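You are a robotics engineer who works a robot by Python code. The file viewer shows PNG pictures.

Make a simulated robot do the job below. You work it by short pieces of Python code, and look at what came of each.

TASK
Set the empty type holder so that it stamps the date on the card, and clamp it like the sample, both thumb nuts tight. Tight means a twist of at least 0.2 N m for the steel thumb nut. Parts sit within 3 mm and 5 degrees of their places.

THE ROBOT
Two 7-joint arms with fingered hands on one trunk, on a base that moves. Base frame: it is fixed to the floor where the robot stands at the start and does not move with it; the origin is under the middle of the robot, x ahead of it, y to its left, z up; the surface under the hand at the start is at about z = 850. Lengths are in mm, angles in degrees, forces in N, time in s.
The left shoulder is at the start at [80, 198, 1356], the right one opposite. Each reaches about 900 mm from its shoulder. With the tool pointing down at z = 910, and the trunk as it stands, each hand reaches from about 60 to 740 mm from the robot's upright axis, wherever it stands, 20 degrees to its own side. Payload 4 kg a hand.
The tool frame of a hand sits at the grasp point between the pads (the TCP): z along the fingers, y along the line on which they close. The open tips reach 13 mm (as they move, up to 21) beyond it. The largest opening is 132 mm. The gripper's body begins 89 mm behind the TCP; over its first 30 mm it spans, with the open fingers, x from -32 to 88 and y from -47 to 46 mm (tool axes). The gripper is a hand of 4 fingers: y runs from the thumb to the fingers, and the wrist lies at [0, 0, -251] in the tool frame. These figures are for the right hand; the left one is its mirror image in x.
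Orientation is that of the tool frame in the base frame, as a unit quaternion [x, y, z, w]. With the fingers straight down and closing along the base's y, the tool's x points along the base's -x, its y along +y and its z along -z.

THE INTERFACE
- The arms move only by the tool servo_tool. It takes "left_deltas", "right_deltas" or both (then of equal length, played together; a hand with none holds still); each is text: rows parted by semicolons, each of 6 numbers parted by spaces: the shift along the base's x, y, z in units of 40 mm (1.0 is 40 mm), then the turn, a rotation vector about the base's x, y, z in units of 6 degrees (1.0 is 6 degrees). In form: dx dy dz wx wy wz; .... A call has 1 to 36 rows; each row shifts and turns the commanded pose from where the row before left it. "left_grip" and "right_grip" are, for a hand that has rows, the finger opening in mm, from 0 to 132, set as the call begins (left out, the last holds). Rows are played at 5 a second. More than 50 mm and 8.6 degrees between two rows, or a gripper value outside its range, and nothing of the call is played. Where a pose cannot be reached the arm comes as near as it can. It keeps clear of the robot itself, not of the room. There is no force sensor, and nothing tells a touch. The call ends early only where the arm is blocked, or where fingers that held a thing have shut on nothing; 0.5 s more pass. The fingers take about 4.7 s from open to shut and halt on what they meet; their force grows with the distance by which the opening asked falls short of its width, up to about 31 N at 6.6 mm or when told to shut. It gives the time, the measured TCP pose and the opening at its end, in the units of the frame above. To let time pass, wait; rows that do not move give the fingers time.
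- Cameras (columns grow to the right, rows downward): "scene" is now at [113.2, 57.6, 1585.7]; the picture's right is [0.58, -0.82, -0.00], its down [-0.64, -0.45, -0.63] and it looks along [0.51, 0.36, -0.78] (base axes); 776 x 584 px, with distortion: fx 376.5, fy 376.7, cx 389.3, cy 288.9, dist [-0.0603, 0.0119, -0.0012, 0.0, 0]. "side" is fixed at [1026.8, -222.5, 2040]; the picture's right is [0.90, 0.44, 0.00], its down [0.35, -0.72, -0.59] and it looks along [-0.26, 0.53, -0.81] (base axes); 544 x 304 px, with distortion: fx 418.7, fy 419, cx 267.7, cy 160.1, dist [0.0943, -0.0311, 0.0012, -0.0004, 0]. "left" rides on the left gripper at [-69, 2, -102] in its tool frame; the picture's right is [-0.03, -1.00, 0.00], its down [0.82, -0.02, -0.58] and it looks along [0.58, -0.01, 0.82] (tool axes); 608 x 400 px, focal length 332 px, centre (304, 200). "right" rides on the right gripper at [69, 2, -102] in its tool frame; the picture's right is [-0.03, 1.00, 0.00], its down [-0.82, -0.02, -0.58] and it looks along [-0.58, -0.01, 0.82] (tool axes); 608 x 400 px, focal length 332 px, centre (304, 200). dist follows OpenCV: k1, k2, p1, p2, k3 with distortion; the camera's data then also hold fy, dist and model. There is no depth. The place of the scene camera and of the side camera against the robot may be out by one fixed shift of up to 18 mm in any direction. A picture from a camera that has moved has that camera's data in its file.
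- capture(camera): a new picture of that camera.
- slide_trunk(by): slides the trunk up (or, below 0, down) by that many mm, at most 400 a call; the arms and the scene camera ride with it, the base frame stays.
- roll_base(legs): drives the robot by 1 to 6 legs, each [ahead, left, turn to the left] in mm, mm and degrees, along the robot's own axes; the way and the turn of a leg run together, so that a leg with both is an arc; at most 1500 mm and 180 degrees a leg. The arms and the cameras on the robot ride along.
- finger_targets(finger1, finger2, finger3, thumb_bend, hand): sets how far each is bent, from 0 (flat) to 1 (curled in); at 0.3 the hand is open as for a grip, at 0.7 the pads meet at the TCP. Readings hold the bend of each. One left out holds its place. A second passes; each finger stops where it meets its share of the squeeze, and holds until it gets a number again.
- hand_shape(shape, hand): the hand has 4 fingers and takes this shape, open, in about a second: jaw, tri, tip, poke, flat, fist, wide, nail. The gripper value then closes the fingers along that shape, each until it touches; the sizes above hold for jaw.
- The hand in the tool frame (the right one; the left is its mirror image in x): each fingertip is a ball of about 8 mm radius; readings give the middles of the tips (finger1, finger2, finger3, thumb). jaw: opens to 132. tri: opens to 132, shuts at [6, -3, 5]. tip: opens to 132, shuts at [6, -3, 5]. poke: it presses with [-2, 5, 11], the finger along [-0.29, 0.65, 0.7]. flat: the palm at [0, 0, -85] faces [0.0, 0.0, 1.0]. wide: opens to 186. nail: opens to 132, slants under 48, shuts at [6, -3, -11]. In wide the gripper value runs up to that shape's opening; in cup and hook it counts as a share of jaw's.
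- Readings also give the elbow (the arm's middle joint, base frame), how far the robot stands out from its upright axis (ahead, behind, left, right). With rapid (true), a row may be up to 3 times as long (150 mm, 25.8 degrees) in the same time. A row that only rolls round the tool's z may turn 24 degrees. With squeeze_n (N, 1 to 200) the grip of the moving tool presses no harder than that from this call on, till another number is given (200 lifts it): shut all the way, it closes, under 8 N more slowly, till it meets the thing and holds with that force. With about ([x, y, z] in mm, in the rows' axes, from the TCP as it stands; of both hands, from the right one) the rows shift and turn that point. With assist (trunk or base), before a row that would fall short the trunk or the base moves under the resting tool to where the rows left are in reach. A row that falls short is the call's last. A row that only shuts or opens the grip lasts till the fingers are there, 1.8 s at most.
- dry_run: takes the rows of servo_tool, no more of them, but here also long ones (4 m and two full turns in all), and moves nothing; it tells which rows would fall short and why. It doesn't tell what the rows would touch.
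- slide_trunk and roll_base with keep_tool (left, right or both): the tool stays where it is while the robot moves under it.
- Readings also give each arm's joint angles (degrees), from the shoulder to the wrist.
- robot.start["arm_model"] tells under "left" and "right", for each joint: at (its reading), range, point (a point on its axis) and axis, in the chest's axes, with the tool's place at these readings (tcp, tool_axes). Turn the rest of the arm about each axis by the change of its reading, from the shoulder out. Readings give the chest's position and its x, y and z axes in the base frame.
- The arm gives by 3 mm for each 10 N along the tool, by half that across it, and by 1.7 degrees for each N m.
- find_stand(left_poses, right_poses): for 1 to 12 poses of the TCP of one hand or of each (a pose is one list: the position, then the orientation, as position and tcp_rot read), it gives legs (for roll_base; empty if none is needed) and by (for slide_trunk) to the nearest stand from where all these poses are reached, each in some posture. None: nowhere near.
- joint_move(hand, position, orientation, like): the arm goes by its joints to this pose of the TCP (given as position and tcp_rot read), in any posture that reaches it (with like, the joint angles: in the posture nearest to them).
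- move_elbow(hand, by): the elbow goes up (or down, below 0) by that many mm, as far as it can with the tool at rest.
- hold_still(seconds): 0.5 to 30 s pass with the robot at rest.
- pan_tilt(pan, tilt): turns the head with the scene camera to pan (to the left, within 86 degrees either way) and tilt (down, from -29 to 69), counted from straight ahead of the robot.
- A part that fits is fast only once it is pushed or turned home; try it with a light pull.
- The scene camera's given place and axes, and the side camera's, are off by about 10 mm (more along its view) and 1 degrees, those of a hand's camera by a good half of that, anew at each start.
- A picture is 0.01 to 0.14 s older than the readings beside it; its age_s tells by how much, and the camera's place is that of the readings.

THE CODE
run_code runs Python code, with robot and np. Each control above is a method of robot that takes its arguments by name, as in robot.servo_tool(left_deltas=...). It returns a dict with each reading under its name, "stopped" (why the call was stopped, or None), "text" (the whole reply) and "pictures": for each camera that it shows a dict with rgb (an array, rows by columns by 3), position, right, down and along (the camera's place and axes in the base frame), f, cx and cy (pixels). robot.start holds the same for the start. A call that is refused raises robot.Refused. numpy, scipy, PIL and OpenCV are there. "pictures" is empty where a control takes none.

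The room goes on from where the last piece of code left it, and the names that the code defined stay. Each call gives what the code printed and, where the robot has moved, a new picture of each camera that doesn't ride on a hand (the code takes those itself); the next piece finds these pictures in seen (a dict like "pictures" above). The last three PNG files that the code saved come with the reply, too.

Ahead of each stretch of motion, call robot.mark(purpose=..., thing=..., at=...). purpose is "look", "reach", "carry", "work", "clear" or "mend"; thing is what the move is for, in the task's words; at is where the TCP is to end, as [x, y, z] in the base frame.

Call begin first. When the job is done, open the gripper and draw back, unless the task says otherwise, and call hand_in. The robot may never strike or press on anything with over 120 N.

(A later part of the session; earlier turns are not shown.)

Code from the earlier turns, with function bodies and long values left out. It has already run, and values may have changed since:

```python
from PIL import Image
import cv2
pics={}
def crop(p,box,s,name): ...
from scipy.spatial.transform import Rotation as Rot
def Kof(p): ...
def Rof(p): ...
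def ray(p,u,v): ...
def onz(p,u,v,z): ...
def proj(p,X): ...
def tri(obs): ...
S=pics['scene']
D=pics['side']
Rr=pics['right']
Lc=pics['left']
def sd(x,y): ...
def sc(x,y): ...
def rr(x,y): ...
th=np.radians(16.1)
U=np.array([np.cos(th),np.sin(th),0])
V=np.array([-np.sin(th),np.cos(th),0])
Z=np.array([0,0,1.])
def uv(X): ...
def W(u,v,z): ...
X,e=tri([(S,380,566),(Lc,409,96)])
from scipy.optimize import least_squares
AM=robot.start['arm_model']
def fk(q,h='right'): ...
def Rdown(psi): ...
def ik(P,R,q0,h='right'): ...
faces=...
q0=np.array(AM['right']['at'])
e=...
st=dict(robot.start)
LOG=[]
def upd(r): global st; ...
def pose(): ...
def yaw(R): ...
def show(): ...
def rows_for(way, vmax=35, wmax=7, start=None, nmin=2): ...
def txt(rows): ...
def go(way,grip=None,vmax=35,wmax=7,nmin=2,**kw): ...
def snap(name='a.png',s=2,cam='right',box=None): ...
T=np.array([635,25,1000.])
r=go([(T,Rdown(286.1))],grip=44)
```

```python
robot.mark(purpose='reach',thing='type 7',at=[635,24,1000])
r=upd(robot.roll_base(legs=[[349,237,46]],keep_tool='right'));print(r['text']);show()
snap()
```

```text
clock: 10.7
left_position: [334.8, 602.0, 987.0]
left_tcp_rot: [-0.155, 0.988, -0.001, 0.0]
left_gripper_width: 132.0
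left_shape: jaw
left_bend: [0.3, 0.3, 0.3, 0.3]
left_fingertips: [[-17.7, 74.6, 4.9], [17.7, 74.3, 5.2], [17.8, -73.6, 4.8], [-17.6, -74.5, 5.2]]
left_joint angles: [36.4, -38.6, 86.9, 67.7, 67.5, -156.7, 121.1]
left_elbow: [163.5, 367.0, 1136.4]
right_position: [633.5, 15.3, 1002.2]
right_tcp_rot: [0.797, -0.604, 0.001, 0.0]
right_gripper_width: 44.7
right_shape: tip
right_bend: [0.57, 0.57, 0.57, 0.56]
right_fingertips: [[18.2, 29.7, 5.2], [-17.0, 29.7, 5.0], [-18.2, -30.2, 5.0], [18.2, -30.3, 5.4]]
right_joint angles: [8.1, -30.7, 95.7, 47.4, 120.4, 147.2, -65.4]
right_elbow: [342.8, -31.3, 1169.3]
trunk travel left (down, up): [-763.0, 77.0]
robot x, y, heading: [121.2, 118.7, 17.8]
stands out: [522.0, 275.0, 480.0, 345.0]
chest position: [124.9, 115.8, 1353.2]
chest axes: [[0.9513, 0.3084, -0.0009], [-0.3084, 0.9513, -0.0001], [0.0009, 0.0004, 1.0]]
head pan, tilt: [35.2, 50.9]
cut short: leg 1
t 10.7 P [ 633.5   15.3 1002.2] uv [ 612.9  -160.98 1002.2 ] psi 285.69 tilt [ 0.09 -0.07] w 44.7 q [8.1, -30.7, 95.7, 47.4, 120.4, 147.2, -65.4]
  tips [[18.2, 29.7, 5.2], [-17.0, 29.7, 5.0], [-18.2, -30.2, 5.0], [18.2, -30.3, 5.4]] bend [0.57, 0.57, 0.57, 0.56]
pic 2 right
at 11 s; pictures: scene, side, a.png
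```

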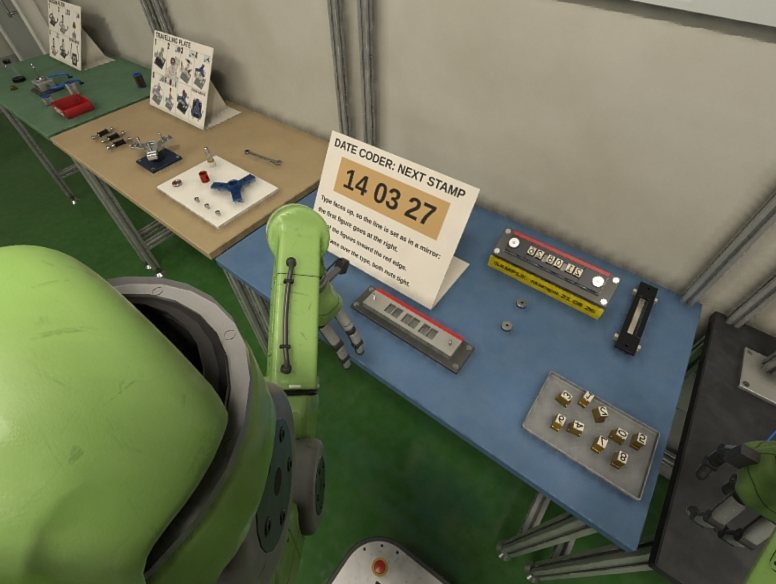

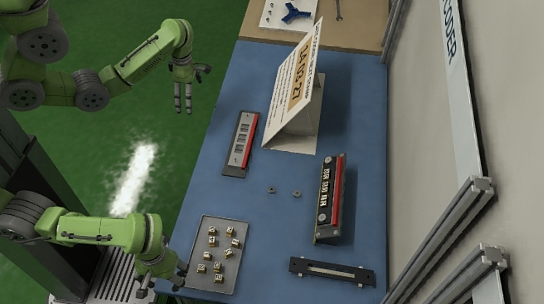

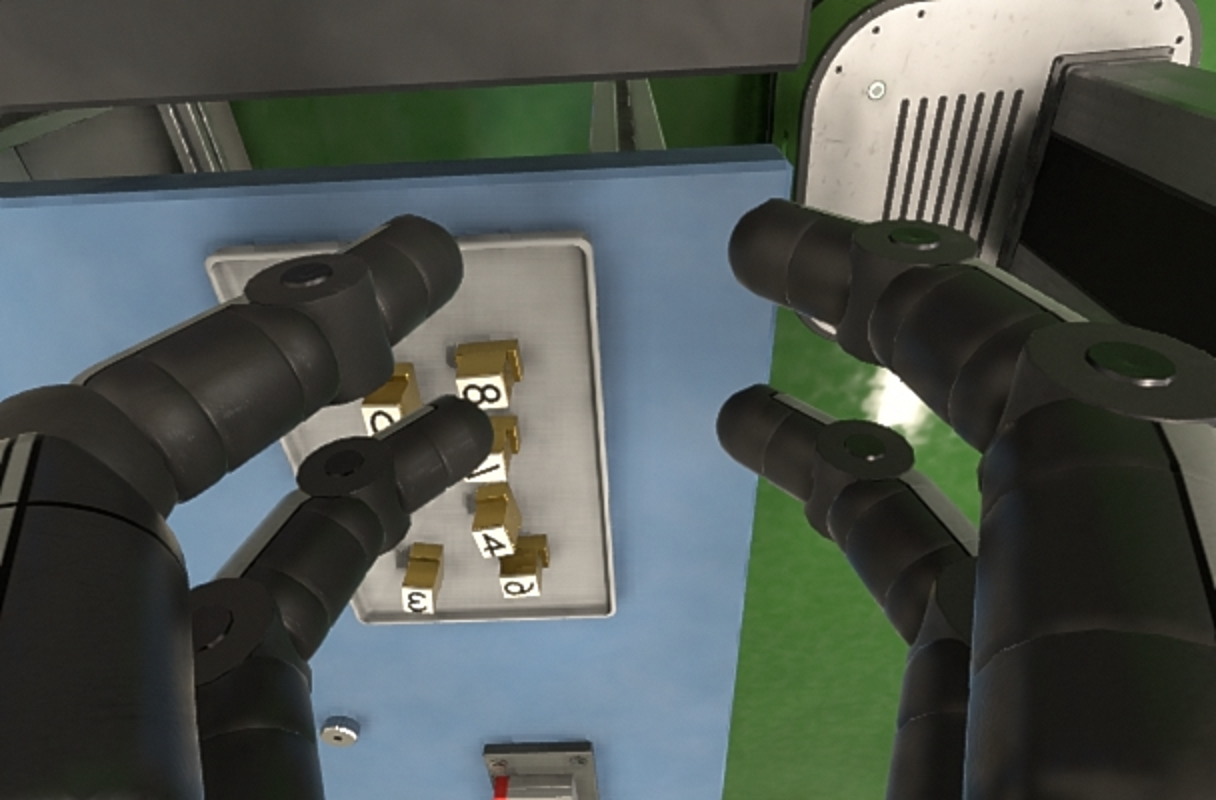

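```python
S2=seen['scene'];crop(S2,(300,120,670,380),4,'b.png')
T=W(665,-60,965)
robot.mark(purpose='reach',thing='type 7',at=T.tolist())
r=go([(T,Rdown(286.1))])
snap('c.png')
x,y,h=st['robot x, y, heading'];dh=46-h
d=Rot.from_euler('z',-(h+dh/2),degrees=True).apply([223-x,345-y,0])/np.sinc(dh/360)
print(d,dh)
r=upd(robot.roll_base(legs=[[float(d[0]),float(d[1]),float(dh)]],keep_tool='right'));print(r['text']);show()
snap()
```

```text
t 12.2 P [655.5 128.5 963.4] uv [665.43 -58.32 963.4 ] psi 286.26 tilt [-0.05 -0.25] w 44.7 q [-6.4, -11.7, 75.6, 46.2, 123.9, 142.7, -47.9]
  tips [[18.2, 29.7, 5.2], [-17.0, 29.7, 5.0], [-18.2, -30.2, 5.0], [18.2, -30.3, 5.4]] bend [0.57, 0.57, 0.57, 0.56]
pic 3 right
[208.19 139.68   0.  ] 28.2
clock: 14.9
left_position: [305.2, 679.8, 986.8]
left_tcp_rot: [-0.222, 0.975, -0.001, -0.001]
left_gripper_width: 132.0
left_shape: jaw
left_bend: [0.3, 0.3, 0.3, 0.3]
left_fingertips: [[-17.7, 74.6, 4.9], [17.7, 74.3, 5.2], [17.8, -73.6, 4.8], [-17.6, -74.5, 5.2]]
left_joint angles: [36.4, -39.6, 89.3, 66.0, 66.6, -155.6, 120.2]
left_elbow: [168.3, 422.0, 1143.0]
right_position: [654.0, 130.2, 964.5]
right_tcp_rot: [0.8, -0.601, 0.0, -0.001]
right_gripper_width: 44.7
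right_shape: tip
right_bend: [0.57, 0.57, 0.57, 0.56]
right_fingertips: [[18.2, 29.7, 5.2], [-17.0, 29.7, 5.0], [-18.2, -30.2, 5.0], [18.2, -30.3, 5.4]]
right_joint angles: [8.6, -36.4, 87.4, 60.5, 122.2, 145.1, -57.0]
right_elbow: [370.1, 41.6, 1136.7]
trunk travel left (down, up): [-760.0, 80.0]
robot x, y, heading: [161.4, 172.7, 25.5]
stands out: [497.0, 275.0, 479.0, 345.0]
chest position: [161.4, 170.7, 1349.9]
chest axes: [[0.902, 0.4316, -0.0009], [-0.4316, 0.902, 0.0003], [0.001, 0.0002, 1.0]]
head pan, tilt: [35.2, 50.9]
cut short: leg 1
t 14.9 P [654.  130.2 964.5] uv [664.46 -56.27 964.5 ] psi 286.17 tilt [0.07 0.09] w 44.7 q [8.6, -36.4, 87.4, 60.5, 122.2, 145.1, -57.0]
  tips [[18.2, 29.7, 5.2], [-17.0, 29.7, 5.0], [-18.2, -30.2, 5.0], [18.2, -30.3, 5.4]] bend [0.57, 0.57, 0.57, 0.56]
pic 4 right
at 15 s; pictures: scene, side, b.png, c.png, a.png
```

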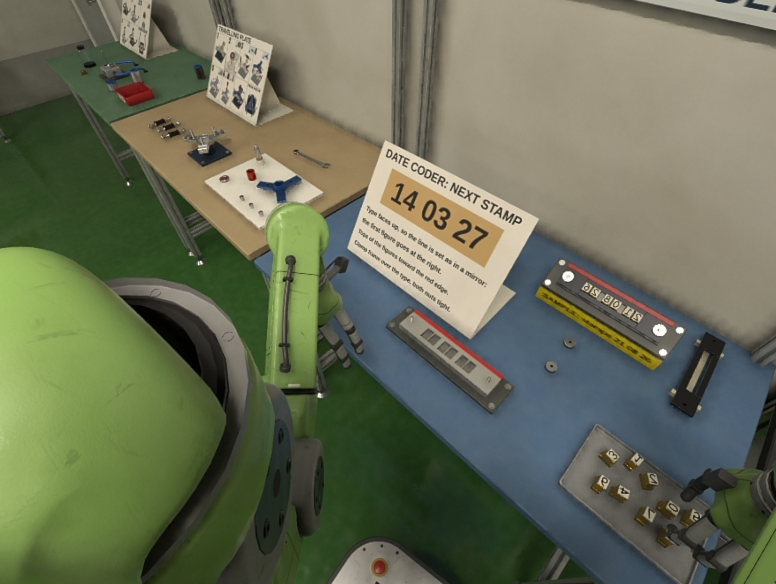

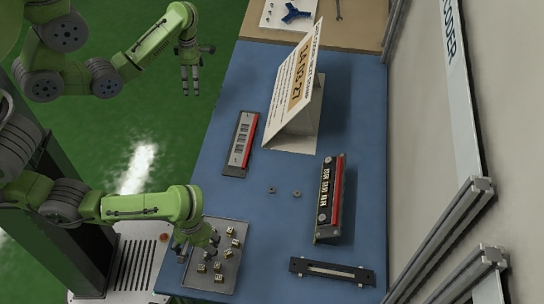

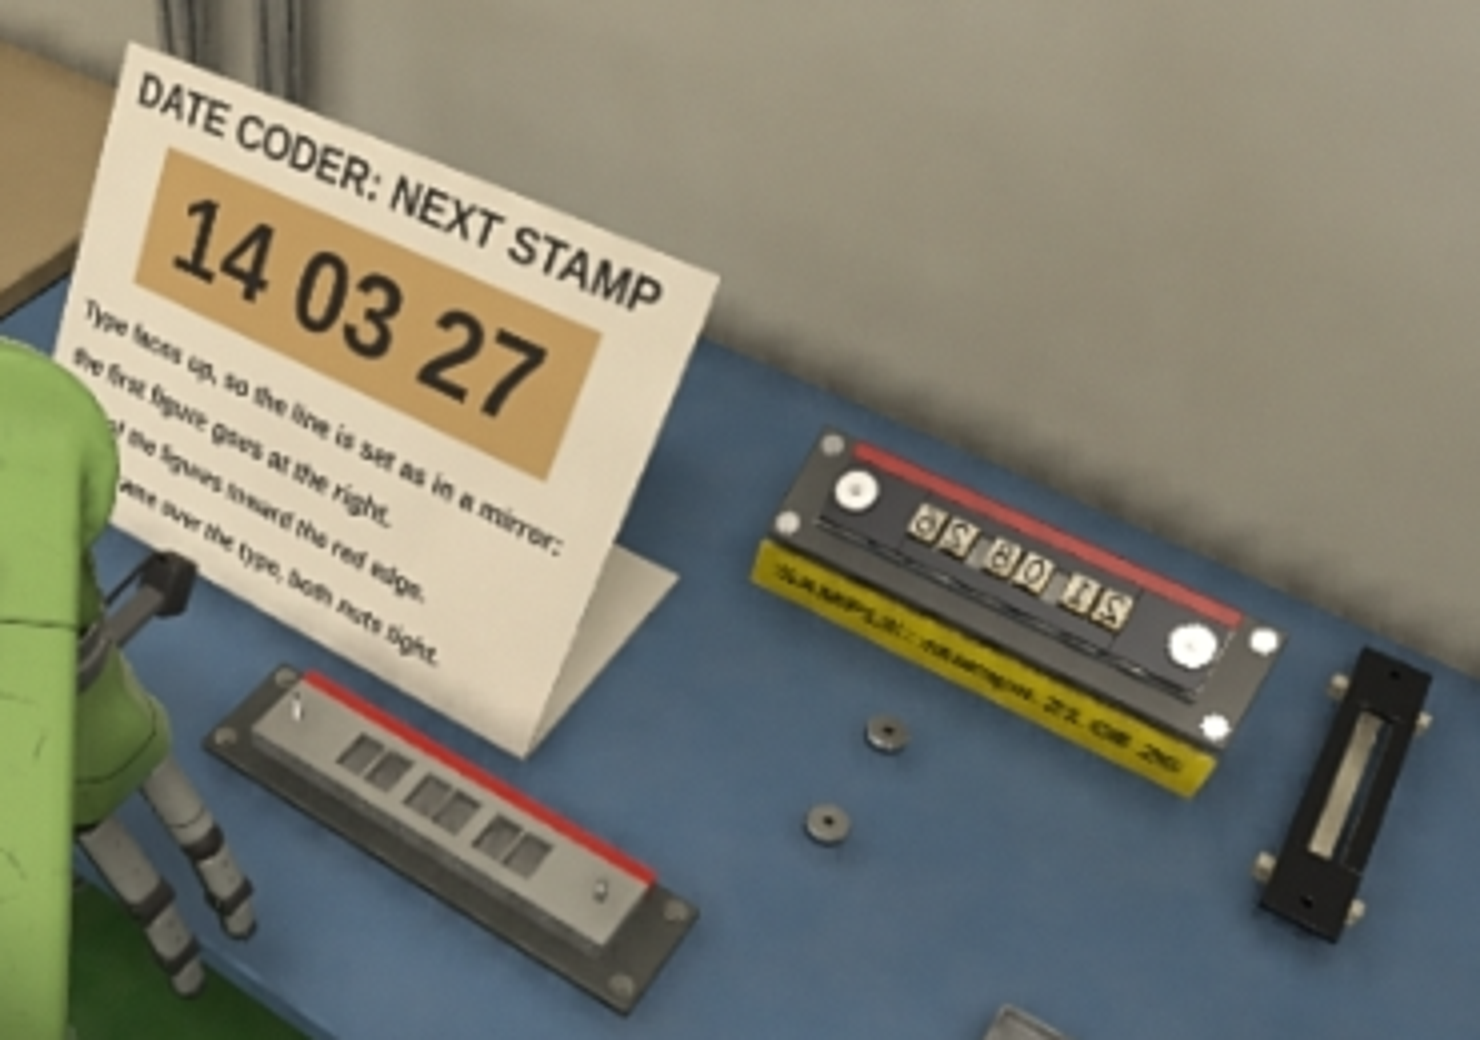

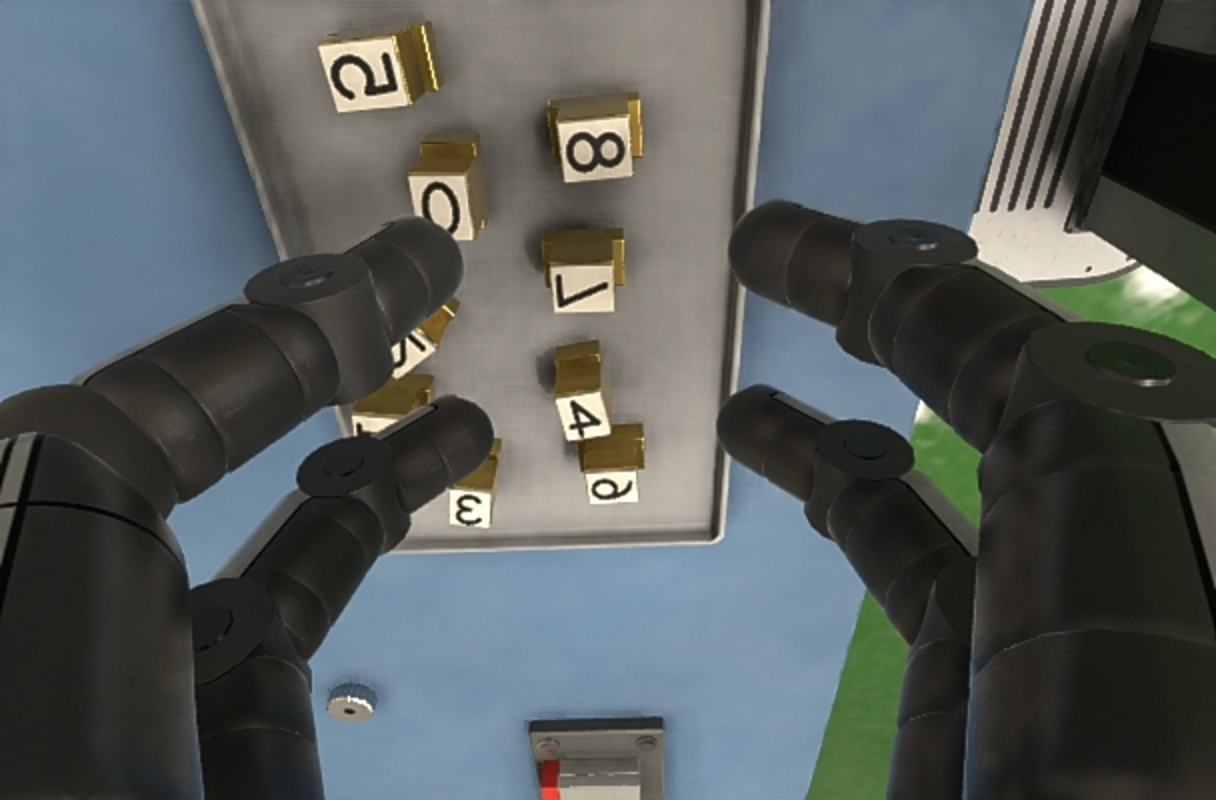

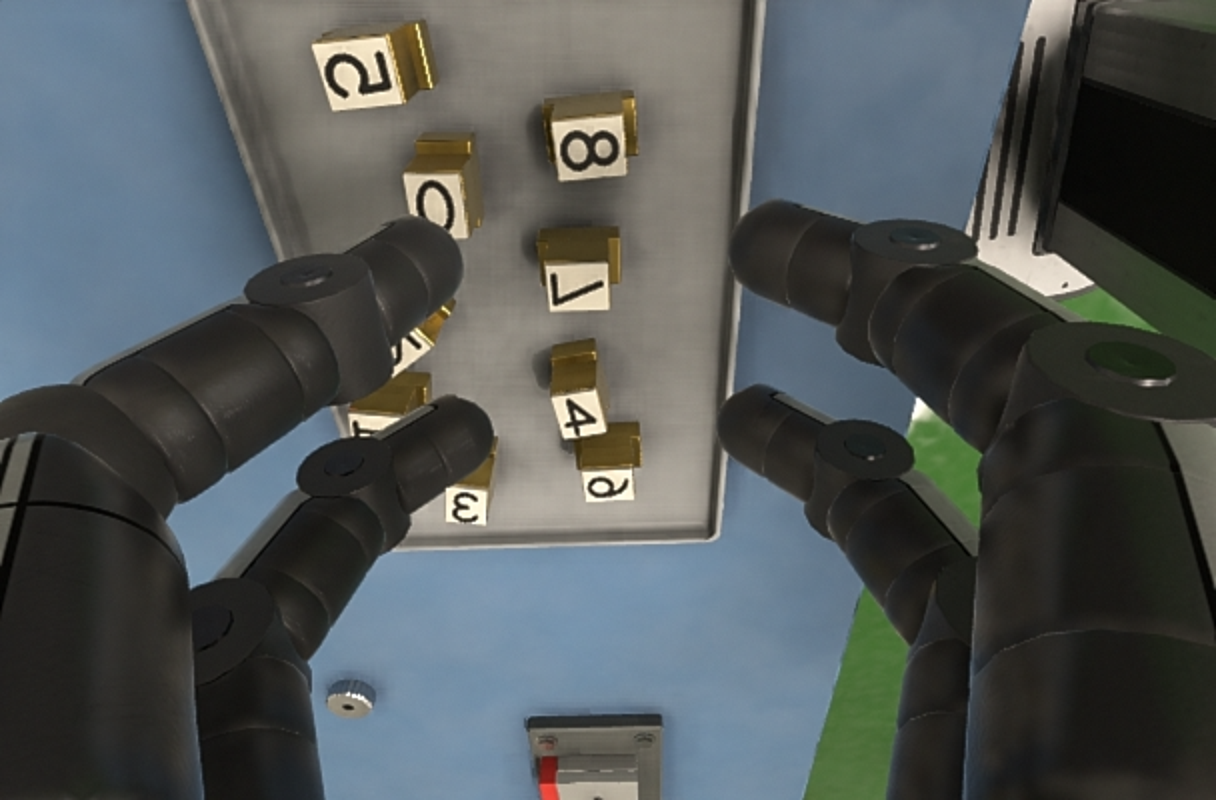

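```python
from scipy.ndimage import map_coordinates, gaussian_filter
from PIL import ImageDraw
S3=seen['scene']
def camtool(p): return p['R'].T@(np.array(p['position'])-p['P']),p['R'].T@Rof(p)
for p in LOG:
    t,R=camtool(p);print(t,np.degrees(Rot.from_matrix(R).as_rotvec()))
def avg(n=8,cam='right'):
    a=[robot.capture(camera=cam)['pictures'][cam]['rgb'].astype(float) for i in range(n)]
    return np.mean(a,0)
def view(p,box,s,name,polys=(),pts=(),gamma=1.0,grid=0):
    a=p['rgb'] if isinstance(p,dict) else p
    a=(255*(np.clip(a,0,255)/255.)**gamma).astype(np.uint8)
    im=Image.fromarray(a).crop(box);im=im.resize((im.width*s,im.height*s),Image.BICUBIC);d=ImageDraw.Draw(im)
    f=lambda q:((q[0]+.5-box[0])*s,(q[1]+.5-box[1])*s)
    for pl in polys: d.line([f(q) for q in pl]+[f(pl[0])],fill=(255,0,255),width=1)
    for q in pts:
        x,y=f(q);d.line([x-5,y,x+5,y],fill=(0,255,0));d.line([x,y-5,x,y+5],fill=(0,255,0))
    im.save(name)
def findfaces(p):
    a=p['rgb'].astype(float);m=((a[...,0]>175)&(a[...,2]>140)&(a[...,0]-a[...,2]>14)).astype(np.uint8)
    cs,_=cv2.findContours(m,cv2.RETR_EXTERNAL,cv2.CHAIN_APPROX_NONE);return m,cs
view(LOG[4],(130,0,430,290),5,'a.png',gamma=.7)
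view(LOG[1],(130,80,430,400),4,'b.png',gamma=.7)
print(LOG[4]['rgb'][135:150,300],LOG[4]['rgb'][140,320],LOG[0]['rgb'][50,440:460])
```

```text
[  69.01    3.29 -102.77] [-27.48 -28.06  88.26]
[  68.45    2.51 -102.73] [-27.34 -28.18  88.23]
[  65.84    0.14 -102.3 ] [-27.44 -27.89  88.18]
[  67.3     0.86 -101.73] [-27.44 -28.21  88.25]
[  68.72    0.85 -101.58] [-27.39 -28.02  88.22]
[[210 194 166]
 [212 196 168]
 [210 194 166]
 [216 201 174]
 [221 207 181]
 [120 109  88]
 [ 36  27  12]
 [ 26  19   4]
 [104  95  76]
 [243 231 206]
 [236 222 193]
 [230 216 185]
 [231 217 187]
 [230 216 186]
 [231 217 186]] [126 121 112] [[ 89  81  62]
 [206 200 181]
 [255 255 243]
 [255 255 238]
 [255 255 237]
 [255 255 235]
 [255 255 236]
 [255 255 236]
 [255 255 236]
 [237 229 209]
 [164 156 140]
 [159 152 140]
 [159 152 142]
 [163 157 147]
 [164 158 148]
 [166 160 149]
 [167 161 151]
 [169 162 152]
 [169 163 154]
 [167 161 153]]
at 15 s; pictures: a.png, b.png
```

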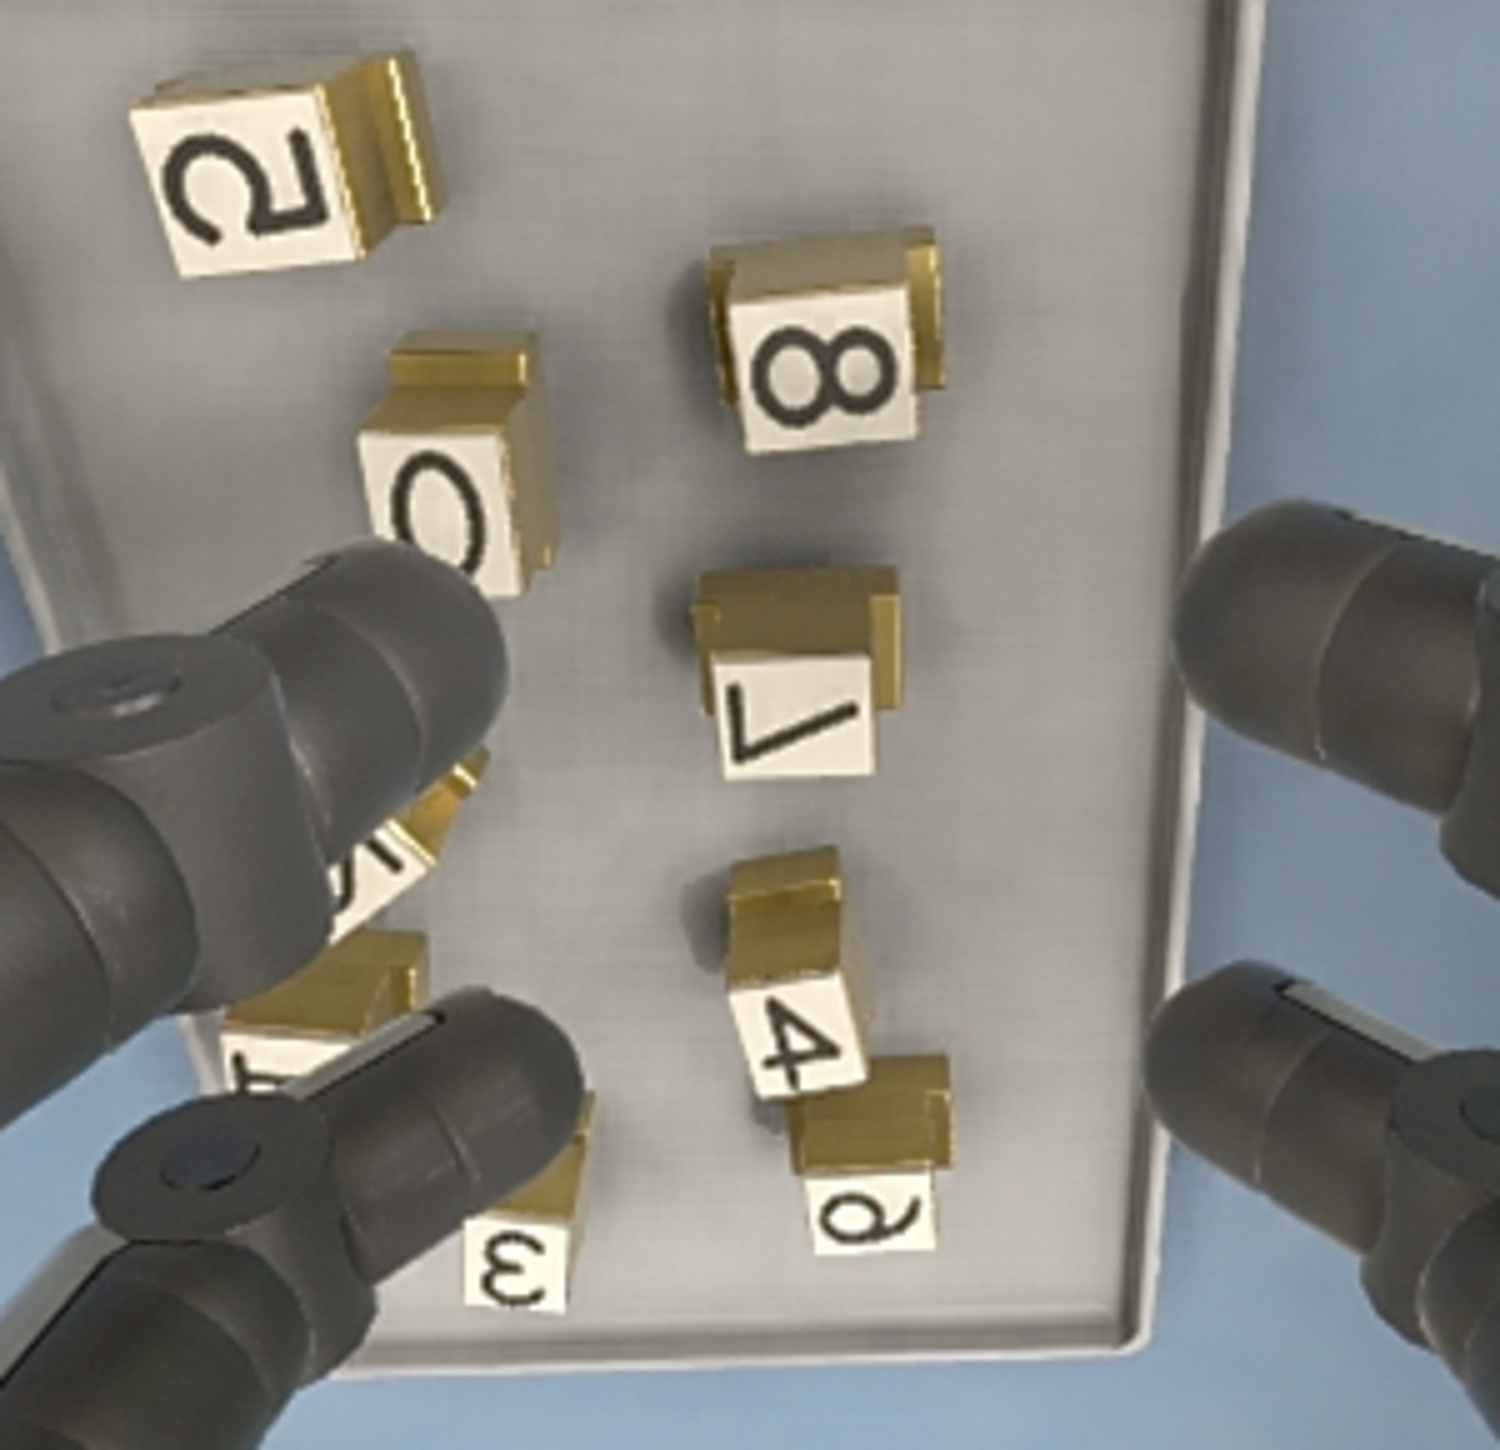

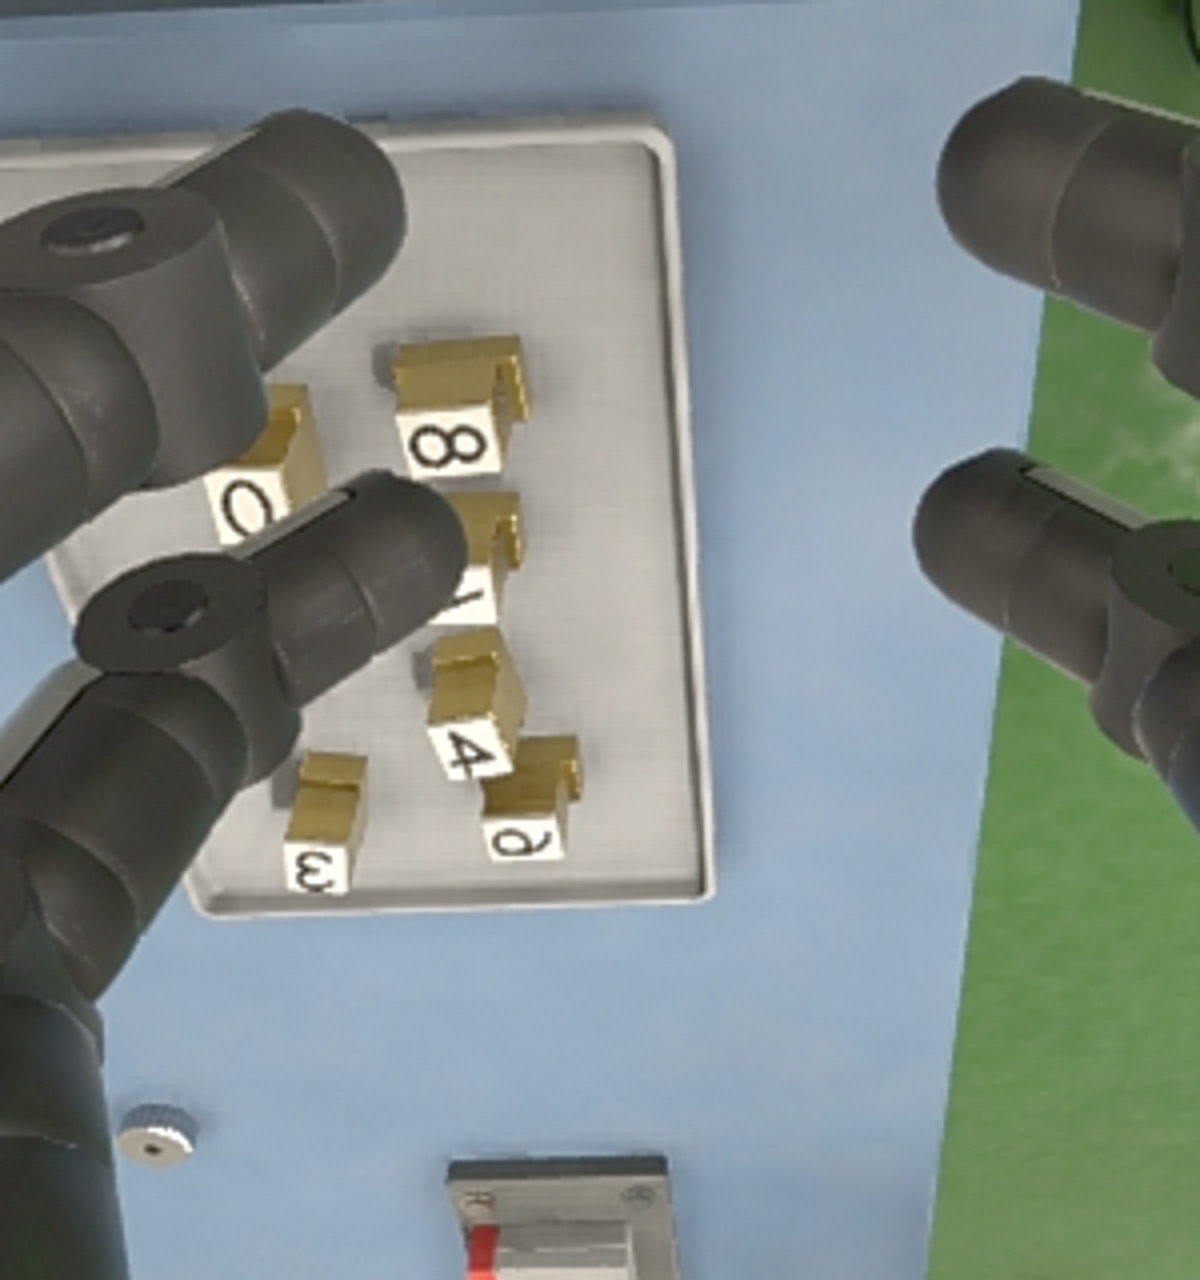

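```python
r=robot.capture(camera='right');print(r['text'][:600]);print(r['pictures']['right']['position'])
def refine_quad(img,q,w=2.0,ch=2,sign=-1):
    a=img[...,ch].astype(float) if img.ndim==3 else img
    q=np.array(q,float)
    for it in range(2):
        c=q.mean(0);Ls=[]
        for i in range(4):
            A,B=q[i],q[(i+1)%4];d=(B-A)/np.linalg.norm(B-A);n=np.array([d[1],-d[0]])
            if n@(A-c)<0:n=-n
            ss=np.arange(-w,w+.01,.25);P=[]
            for t in np.linspace(.15,.85,12):
                o=A+t*(B-A);f=lambda s:map_coordinates(a,[o[1]+s*n[1],o[0]+s*n[0]],order=1,mode='nearest')
                g=sign*(f(ss+.5)-f(ss-.5));k=g.argmax();m=(abs(ss-ss[k])<=1)&(g>.4*g[k])
                if g[k]>0:P.append(o+n*(ss[m]*g[m]).sum()/g[m].sum())
            vx,vy,x0,y0=cv2.fitLine(np.array(P,np.float32),cv2.DIST_HUBER,.3,.01,.01)[:,0]
            Ls.append(np.cross([x0,y0,1],[x0+vx*20,y0+vy*20,1]))
        q=np.array([(lambda h:h[:2]/h[2])(np.cross(Ls[i-1],Ls[i])) for i in range(4)]);w=1.5
    return q
f4=lambda L:[(130+x/5-.5,y/5-.5) for x,y in L]
f1=lambda L:[(130+x/4-.5,80+y/4-.5) for x,y in L]
f0=lambda L:[rr(x,y) for x,y in L]
rough={(4,'5'):f4([(132,104),(318,88),(360,260),(182,278)]),(4,'8'):f4([(728,298),(908,285),(918,437),(748,453)]),(4,'7'):f4([(711,657),(870,654),(874,774),(724,778)]),
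(4,'4'):f4([(727,988),(838,972),(865,1083),(760,1098)]),(4,'6'):f4([(805,1174),(932,1169),(935,1249),(816,1254)]),(4,'3'):f4([(464,1218),(573,1219),(563,1311),(465,1305)]),
(1,'8'):f1([(397,409),(490,403),(502,472),(411,479)]),(1,'4'):f1([(429,726),(495,718),(513,772),(448,781)]),(1,'6'):f1([(483,817),(560,814),(564,858),(490,860)]),(1,'3'):f1([(284,845),(349,847),(348,894),(288,891)]),
(0,'8'):f0([(303,285),(380,258),(400,354),(328,379)]),(0,'7'):f0([(515,244),(597,219),(602,320),(524,342)]),(0,'4'):f0([(754,205),(855,150),(866,230),(770,275)]),(0,'6'):f0([(952,68),(1045,39),(1040,148),(953,173)]),
(0,'3'):f0([(987,342),(1084,329),(1065,406),(970,418)]),(0,'0'):f0([(401,477),(491,455),(497,523),(411,546)]),(0,'5'):f0([(255,571),(327,549),(345,632),(277,650)]),(0,'2'):f0([(612,534),(668,477),(725,527),(670,583)])}
for k in '587463': rough[(3,k)]=np.array(rough[(4,k)])+[2.5,1]
for k,d in zip('8463',[(-1,5.5),(-1,4.5),(-1,3.5),(-1,3.5)]): rough[(2,k)]=np.array(rough[(1,k)])+d
OB={k:refine_quad(LOG[k[0]]['rgb'],v) for k,v in rough.items()}
for k in OB: print(k,np.abs(OB[k]-rough[k]).max().round(1),end='; ')
t0=np.array([69,2,-102.]);R0=Rot.from_rotvec(np.radians([-27.42,-28.07,88.23])).as_matrix()
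def cam_of(p,he,dp=np.zeros(6)):
    R=Rot.from_rotvec(np.radians(dp[3:])).as_matrix()@p['R'];P=p['P']+dp[:3]
    Rc=R@Rot.from_rotvec(np.radians(he[3:6])).as_matrix()@R0
    return dict(position=P+R@(t0+he[:3]),right=Rc[:,0],down=Rc[:,1],along=Rc[:,2],f=332.5,cx=303.5,cy=199.5,rgb=p.get('rgb'))
def pj(c,X):
    X=(np.atleast_2d(X)-c['position'])@Rof(c);return X[:,:2]/X[:,2:]*c['f']+[c['cx'],c['cy']]
def rect(x,y,a,z,L,Wd):
    c,s=np.cos(np.radians(a)),np.sin(np.radians(a))
    return np.array([[x+c*i*L/2-s*j*Wd/2,y+s*i*L/2+c*j*Wd/2,z] for i,j in[(1,1),(1,-1),(-1,-1),(-1,1)]])
def match(pr,q):
    best=None
    for qq in (q,q[::-1]):
        for s in range(4):
            c=np.roll(qq,s,0);e=np.abs((c-c.mean(0))-(pr-pr.mean(0))).sum()
            if best is None or e<best[0]:best=(e,c)
    return best[1]
names=list('72304685');a0=dict(zip(names,[16,50,-80,-74,-65,196,196,200]))
PC={k:np.r_[onz(Rr,*rr(*faces['p'+k]),880)[:2],a0[k]] for k in names}
for (i,k) in OB: OB[(i,k)]=match(pj(cam_of(LOG[i],np.zeros(6)),rect(*PC[k],880,20,16)),OB[(i,k)])
def res(x):
    he=x[:6];z,L,Wd=x[6:9];pc=x[9:33].reshape(8,3);dp=x[33:].reshape(-1,6)
    o=[he[:3]/4,he[3:]/.6,(dp/[.8,.8,.7,.1,.1,.1]).ravel()]
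    for (i,k),q in OB.items(): o.append(((pj(cam_of(LOG[i],he,dp[i]),rect(*pc[names.index(k)],z,L,Wd))-q)/.3).ravel())
    return np.concatenate(o)
x0=np.r_[np.zeros(6),880,20,16,np.concatenate([PC[k] for k in names]),np.zeros(30)]
s=least_squares(res,x0,loss='soft_l1');x=s.x;sg=np.sqrt(np.diag(np.linalg.inv(s.jac.T@s.jac)))
print('\nhe',x[:6],sg[:6],'z,L,W',x[6:9],sg[6:9],'rms',np.sqrt((s.fun[36:]**2).mean())*.3);print(x[33:].reshape(-1,6))
for k,p in zip(names,x[9:33].reshape(8,3)): print(k,p,uv(np.r_[p[:2],0]))
HE=x[:6].copy()
TOOL=dict(P=np.zeros(3),R=np.eye(3))
def ballpoly(c,X,rad=8):
    d=X-c['position'];Dn=np.linalg.norm(d);d=d/Dn;a=np.cross(d,[0,1,0.]);a/=np.linalg.norm(a);b=np.cross(d,a);t=np.linspace(0,6.283,30)[:,None]
    return pj(c,X+rad/np.sqrt(1-(rad/Dn)**2)*(a*np.cos(t)+b*np.sin(t)))
c=cam_of(TOOL,HE)
view(LOG[4],(130,70,450,260),4,'a.png',polys=[ballpoly(c,t) for t in LOG[4]['tips']],gamma=.7)
```

```text
taken
[ 672.2   63.8 1066. ]
(4, '5') 1.7; (4, '8') 1.4; (4, '7') 1.8; (4, '4') 1.1; (4, '6') 1.3; (4, '3') 1.7; (1, '8') 1.7; (1, '4') 1.2; (1, '6') 1.4; (1, '3') 3.9; (0, '8') 0.5; (0, '7') 0.8; (0, '4') 0.7; (0, '6') 0.8; (0, '3') 0.3; (0, '0') 0.3; (0, '5') 1.1; (0, '2') 0.8; (3, '5') 2.0; (3, '8') 1.2; (3, '7') 1.0; (3, '4') 1.0; (3, '6') 1.4; (3, '3') 1.8; (2, '8') 2.2; (2, '4') 1.2; (2, '6') 1.6; (2, '3') 1.2; 
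he [-6.98  2.3  -0.07 -0.11 -0.37  0.82] [0.93 1.1  4.   0.16 0.13 0.45] z,L,W [886.22  18.42  15.13] [4.31 0.14 0.11] rms 0.4203418628665548
[[ 0.1  -0.01  0.05  0.    0.02 -0.  ]
 [ 0.07 -0.75  0.33  0.07 -0.02  0.01]
 [ 0.39  1.06  0.11  0.02 -0.    0.05]
 [-0.21  0.9   0.03  0.    0.01 -0.11]
 [-0.33 -1.26 -0.67 -0.07  0.02  0.  ]]
7 [653.9  155.74  15.49] [671.45 -31.7    0.  ]
2 [705.4  189.36  52.83] [730.25 -13.68   0.  ]
3 [675.13 253.87 -84.08] [719.05  56.69   0.  ]
0 [696.7  141.33 -75.38] [708.56 -57.41   0.  ]
4 [643.15 201.81 -64.39] [673.89  15.55   0.  ]
6 [625.84 230.92 198.13] [665.33  48.31   0.  ]
8 [659.34 116.02 199.  ] [665.65 -71.38   0.  ]
5 [718.52 112.39 199.63] [721.51 -91.28   0.  ]
at 15 s; pictures: a.png
```

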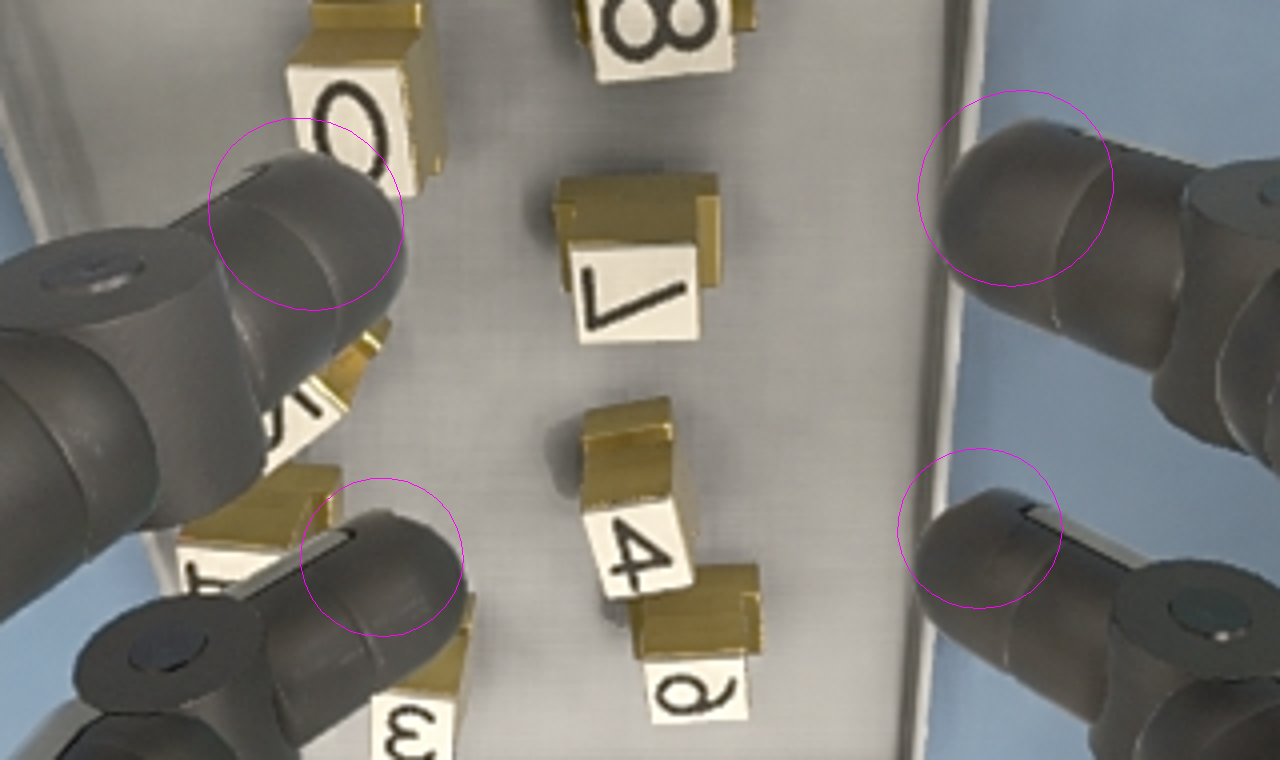

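```python
def arc_pts(img,c,r,a0,a1,n=9,w=5):
    a=img.astype(float).mean(2);out=[]
    for t in np.radians(np.linspace(a0,a1,n)):
        d=np.array([np.cos(t),np.sin(t)]);ss=np.arange(r-w,r+w,.25)
        f=lambda s:map_coordinates(a,[c[1]+s*d[1],c[0]+s*d[0]],order=1)
        g=f(ss+.5)-f(ss-.5);k=g.argmax();m=(abs(ss-ss[k])<=1)&(g>.4*g[k]);out.append(np.array(c)+d*(ss[m]*g[m]).sum()/g[m].sum())
    return np.array(out)
BO=[]
im=LOG[1]['rgb']
for X,c,r,a,b in [((18,-30.2,5),(208,133),23,-75,45),((18,30.2,5),(387,125),23,125,250),((-18,-30.2,5),(227,217),19.5,-70,-15),((-18,30.2,5),(377.5,212.5),19.5,125,250)]:
    BO.append((np.array(X),arc_pts(im,c,r,a,b),1))
im=LOG[0]['rgb']
for X,c,r,a,b in [((18,-74.2,5),(78,140),26,-80,30),((18,74.2,5),(522,120),26,150,200),((-18,-74.2,5),(119,223),21,-80,30),((-18,74.2,5),(489,209),21,150,260)]:
    BO.append((np.array(X),arc_pts(im,c,r,a,b),0))
def ballres(he,rad):
    c=cam_of(TOOL,he);o=[]
    for X,P,i in BO:
        d=np.c_[(P-[c['cx'],c['cy']])/c['f'],np.ones(len(P))]@Rof(c).T;d/=np.linalg.norm(d,axis=1)[:,None]
        o.append(np.linalg.norm(np.cross(d,X-c['position']),axis=1)-rad)
    return np.concatenate(o)
s=least_squares(lambda y:np.r_[res(y[:-1]),ballres(y[:6],y[-1])/.4,(y[-1]-8)/.5],np.r_[x,8],loss='soft_l1');y=s.x;sg=np.sqrt(np.diag(np.linalg.inv(s.jac.T@s.jac)))
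print('he',y[:6],sg[:6],'z,L,W',y[6:9],sg[6:9],'rad',y[-1]);print(y[33:-1].reshape(-1,6));print(ballres(y[:6],y[-1]).reshape(8,-1))
for k,p in zip(names,y[9:33].reshape(8,3)): print(k,p,uv(np.r_[p[:2],0]));PC[k]=p.copy()
HE=y[:6].copy();ZF,FL,FW=y[6:9];c=cam_of(TOOL,HE)
view(LOG[1],(130,70,450,260),4,'a.png',polys=[ballpoly(c,b[0]) for b in BO[:4]],pts=np.vstack([b[1] for b in BO[:4]]),gamma=.7)
view(LOG[0],(0,70,608,260),3,'b.png',polys=[ballpoly(c,b[0]) for b in BO[4:]],pts=np.vstack([b[1] for b in BO[4:]]),gamma=.6)
```

```text
he [-5.57  1.79  3.51 -0.07 -0.38  0.84] [0.28 0.33 0.35 0.12 0.12 0.13] z,L,W [882.2   18.46  15.16] [1.62 0.14 0.11] rad 8.01579227407304
[[ 1.8  -0.21  0.33  0.01 -0.03 -0.02]
 [-0.14 -0.66  0.28  0.06 -0.02  0.02]
 [ 0.16  1.14  0.04  0.01  0.01  0.06]
 [-0.36  1.22 -0.08 -0.    0.01 -0.11]
 [-0.49 -0.95 -0.78 -0.08  0.02  0.  ]]
[[-0.07 -0.04  0.   -0.01 -0.03 -0.01 -0.08 -0.18 -0.12]
 [-0.53 -0.26 -0.27 -0.07  0.08  0.09  0.17  0.21  0.13]
 [-0.6   0.23  0.94  1.69 -0.42 -0.29 -0.18 -0.14 -0.05]
 [ 0.14  0.06  0.04  0.05 -0.13 -0.33 -0.49 -0.47 -0.68]
 [ 0.11  0.04  0.02  0.05 -0.05 -0.14 -0.21 -0.23 -0.18]
 [-0.19 -0.17 -0.15 -0.1   0.01  0.11  0.25  0.77  0.91]
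 [ 0.13  1.28 -0.16  0.05  0.17  0.27  0.53  0.63  1.02]
 [ 1.41  0.31  0.21  0.21  0.09 -0.18 -0.16 -0.28 -0.49]]
7 [654.72 155.08  15.48] [672.05 -32.57   0.  ]
2 [706.35 188.76  52.8 ] [730.99 -14.53   0.  ]
3 [676.04 253.4  -84.09] [719.79  55.99   0.  ]
0 [697.6  140.64 -75.4 ] [709.24 -58.33   0.  ]
4 [643.96 201.24 -64.4 ] [674.51  14.77   0.  ]
6 [626.63 230.41 198.13] [665.95  47.6    0.  ]
8 [660.16 115.27 198.98] [666.23 -72.32   0.  ]
5 [719.46 111.62 199.62] [722.2  -92.28   0.  ]
at 15 s; pictures: a.png, b.png
```

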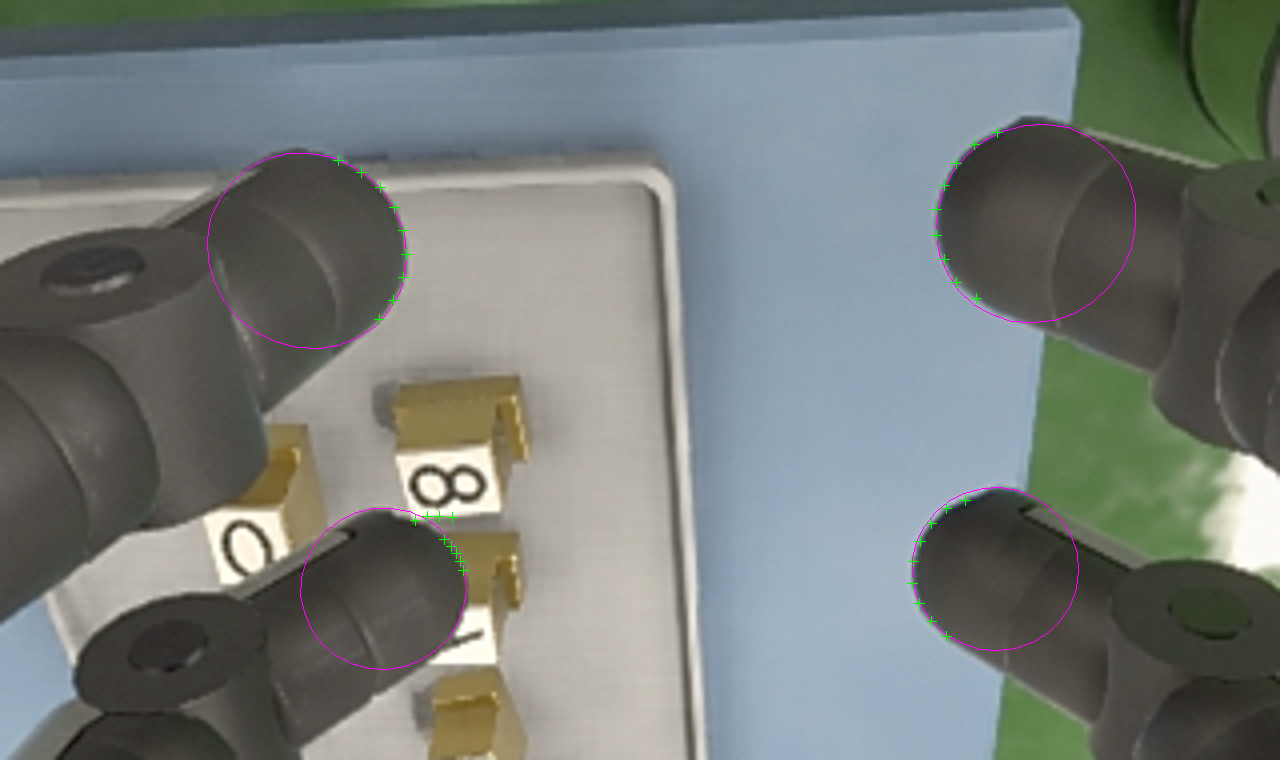

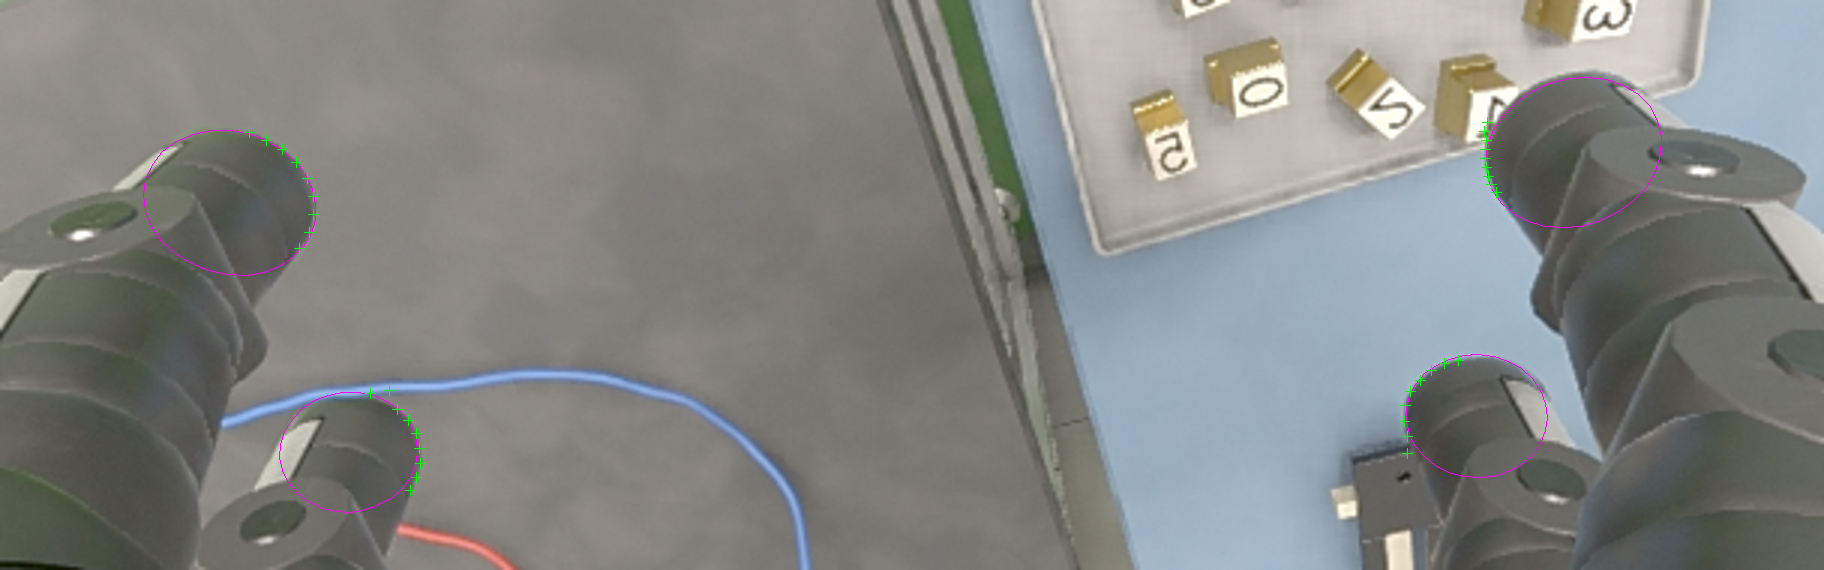

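```python
DP={i:d for i,d in enumerate(y[33:-1].reshape(-1,6))}
def C(i): return cam_of(LOG[i],HE,DP.get(i if i>=0 else len(LOG)+i,np.zeros(6)))
def onplane(c,u,v,X0,n):
    r=ray(c,u,v);o=c['position'];return o+r*((X0-o)@n)/(r@n)
c=C(4)
for q in f4([(697,575),(893,566),(870,598),(898,595),(693,603),(711,657),(870,654)]): print(uv(onplane(c,*q,W(672,-32.57-7.75,0),V)))
print('piece6');
for q in f4([(945,1055),(948,1090),(930,1092),(932,1169)]): print(uv(onplane(c,*q,W(666,47.6-7.75,0),V)))
print('rim',[ (uv(X),e) for X,e in [tri([(C(0),*rr(38,163)),(C(1),*f1([(664,131)])[0])]),tri([(C(0),*rr(1177,487)),(C(1),*f1([(207,910)])[0])])]])
print('1:',[uv(onz(C(0),*rr(*q),ZF)) for q in [(806,504),(880,492),(792,586)]],[uv(onz(C(4),*q,ZF)) for q in f4([(221,1034),(345,1041)])])
print('nut',uv(onz(C(4),348/2-.5,707/2-.5,862)),'holder',[uv(onz(C(4),a/2-.5,b/2-.5,852)) for a,b in[(528,716),(661,714)]])
print('tablecorner',tri([(C(1),799/2,150/2),(C(2),792/2,166/2)]))
crop(S3,(370,290,600,430),6,'a.png');crop(S3,(520,240,740,430),6,'b.png')
```

```text
[685.22 -40.32 854.86]
[659.77 -40.32 854.24]
[662.77 -40.32 864.68]
[659.27 -40.32 864.04]
[684.94 -40.32 864.21]
[681.4  -40.32 880.76]
[662.79 -40.32 881.52]
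piece6
[653.95  39.85 854.38]
[653.83  39.85 863.18]
[656.6   39.85 863.54]
[656.84  39.85 881.24]
rim [(array([ 622.34, -124.06,  857.09]), [0.95, 0.95]), (array([767.41, 103.15, 858.3 ]), [0.55, 0.55])]
1: [array([733.64,  13.37, 882.2 ]), array([735.86,  28.25, 882.2 ]), array([751.82,  10.39, 882.2 ])] [array([752.56,  11.03, 882.2 ]), array([736.07,  12.86, 882.2 ])]
nut [817.08 227.07 862.  ] holder [array([721.34, 258.33, 852.  ]), array([642.83, 259.23, 852.  ])]
tablecorner (array([555.57,  14.77, 826.92]), [0.22, 0.22])
at 15 s; pictures: a.png, b.png
```

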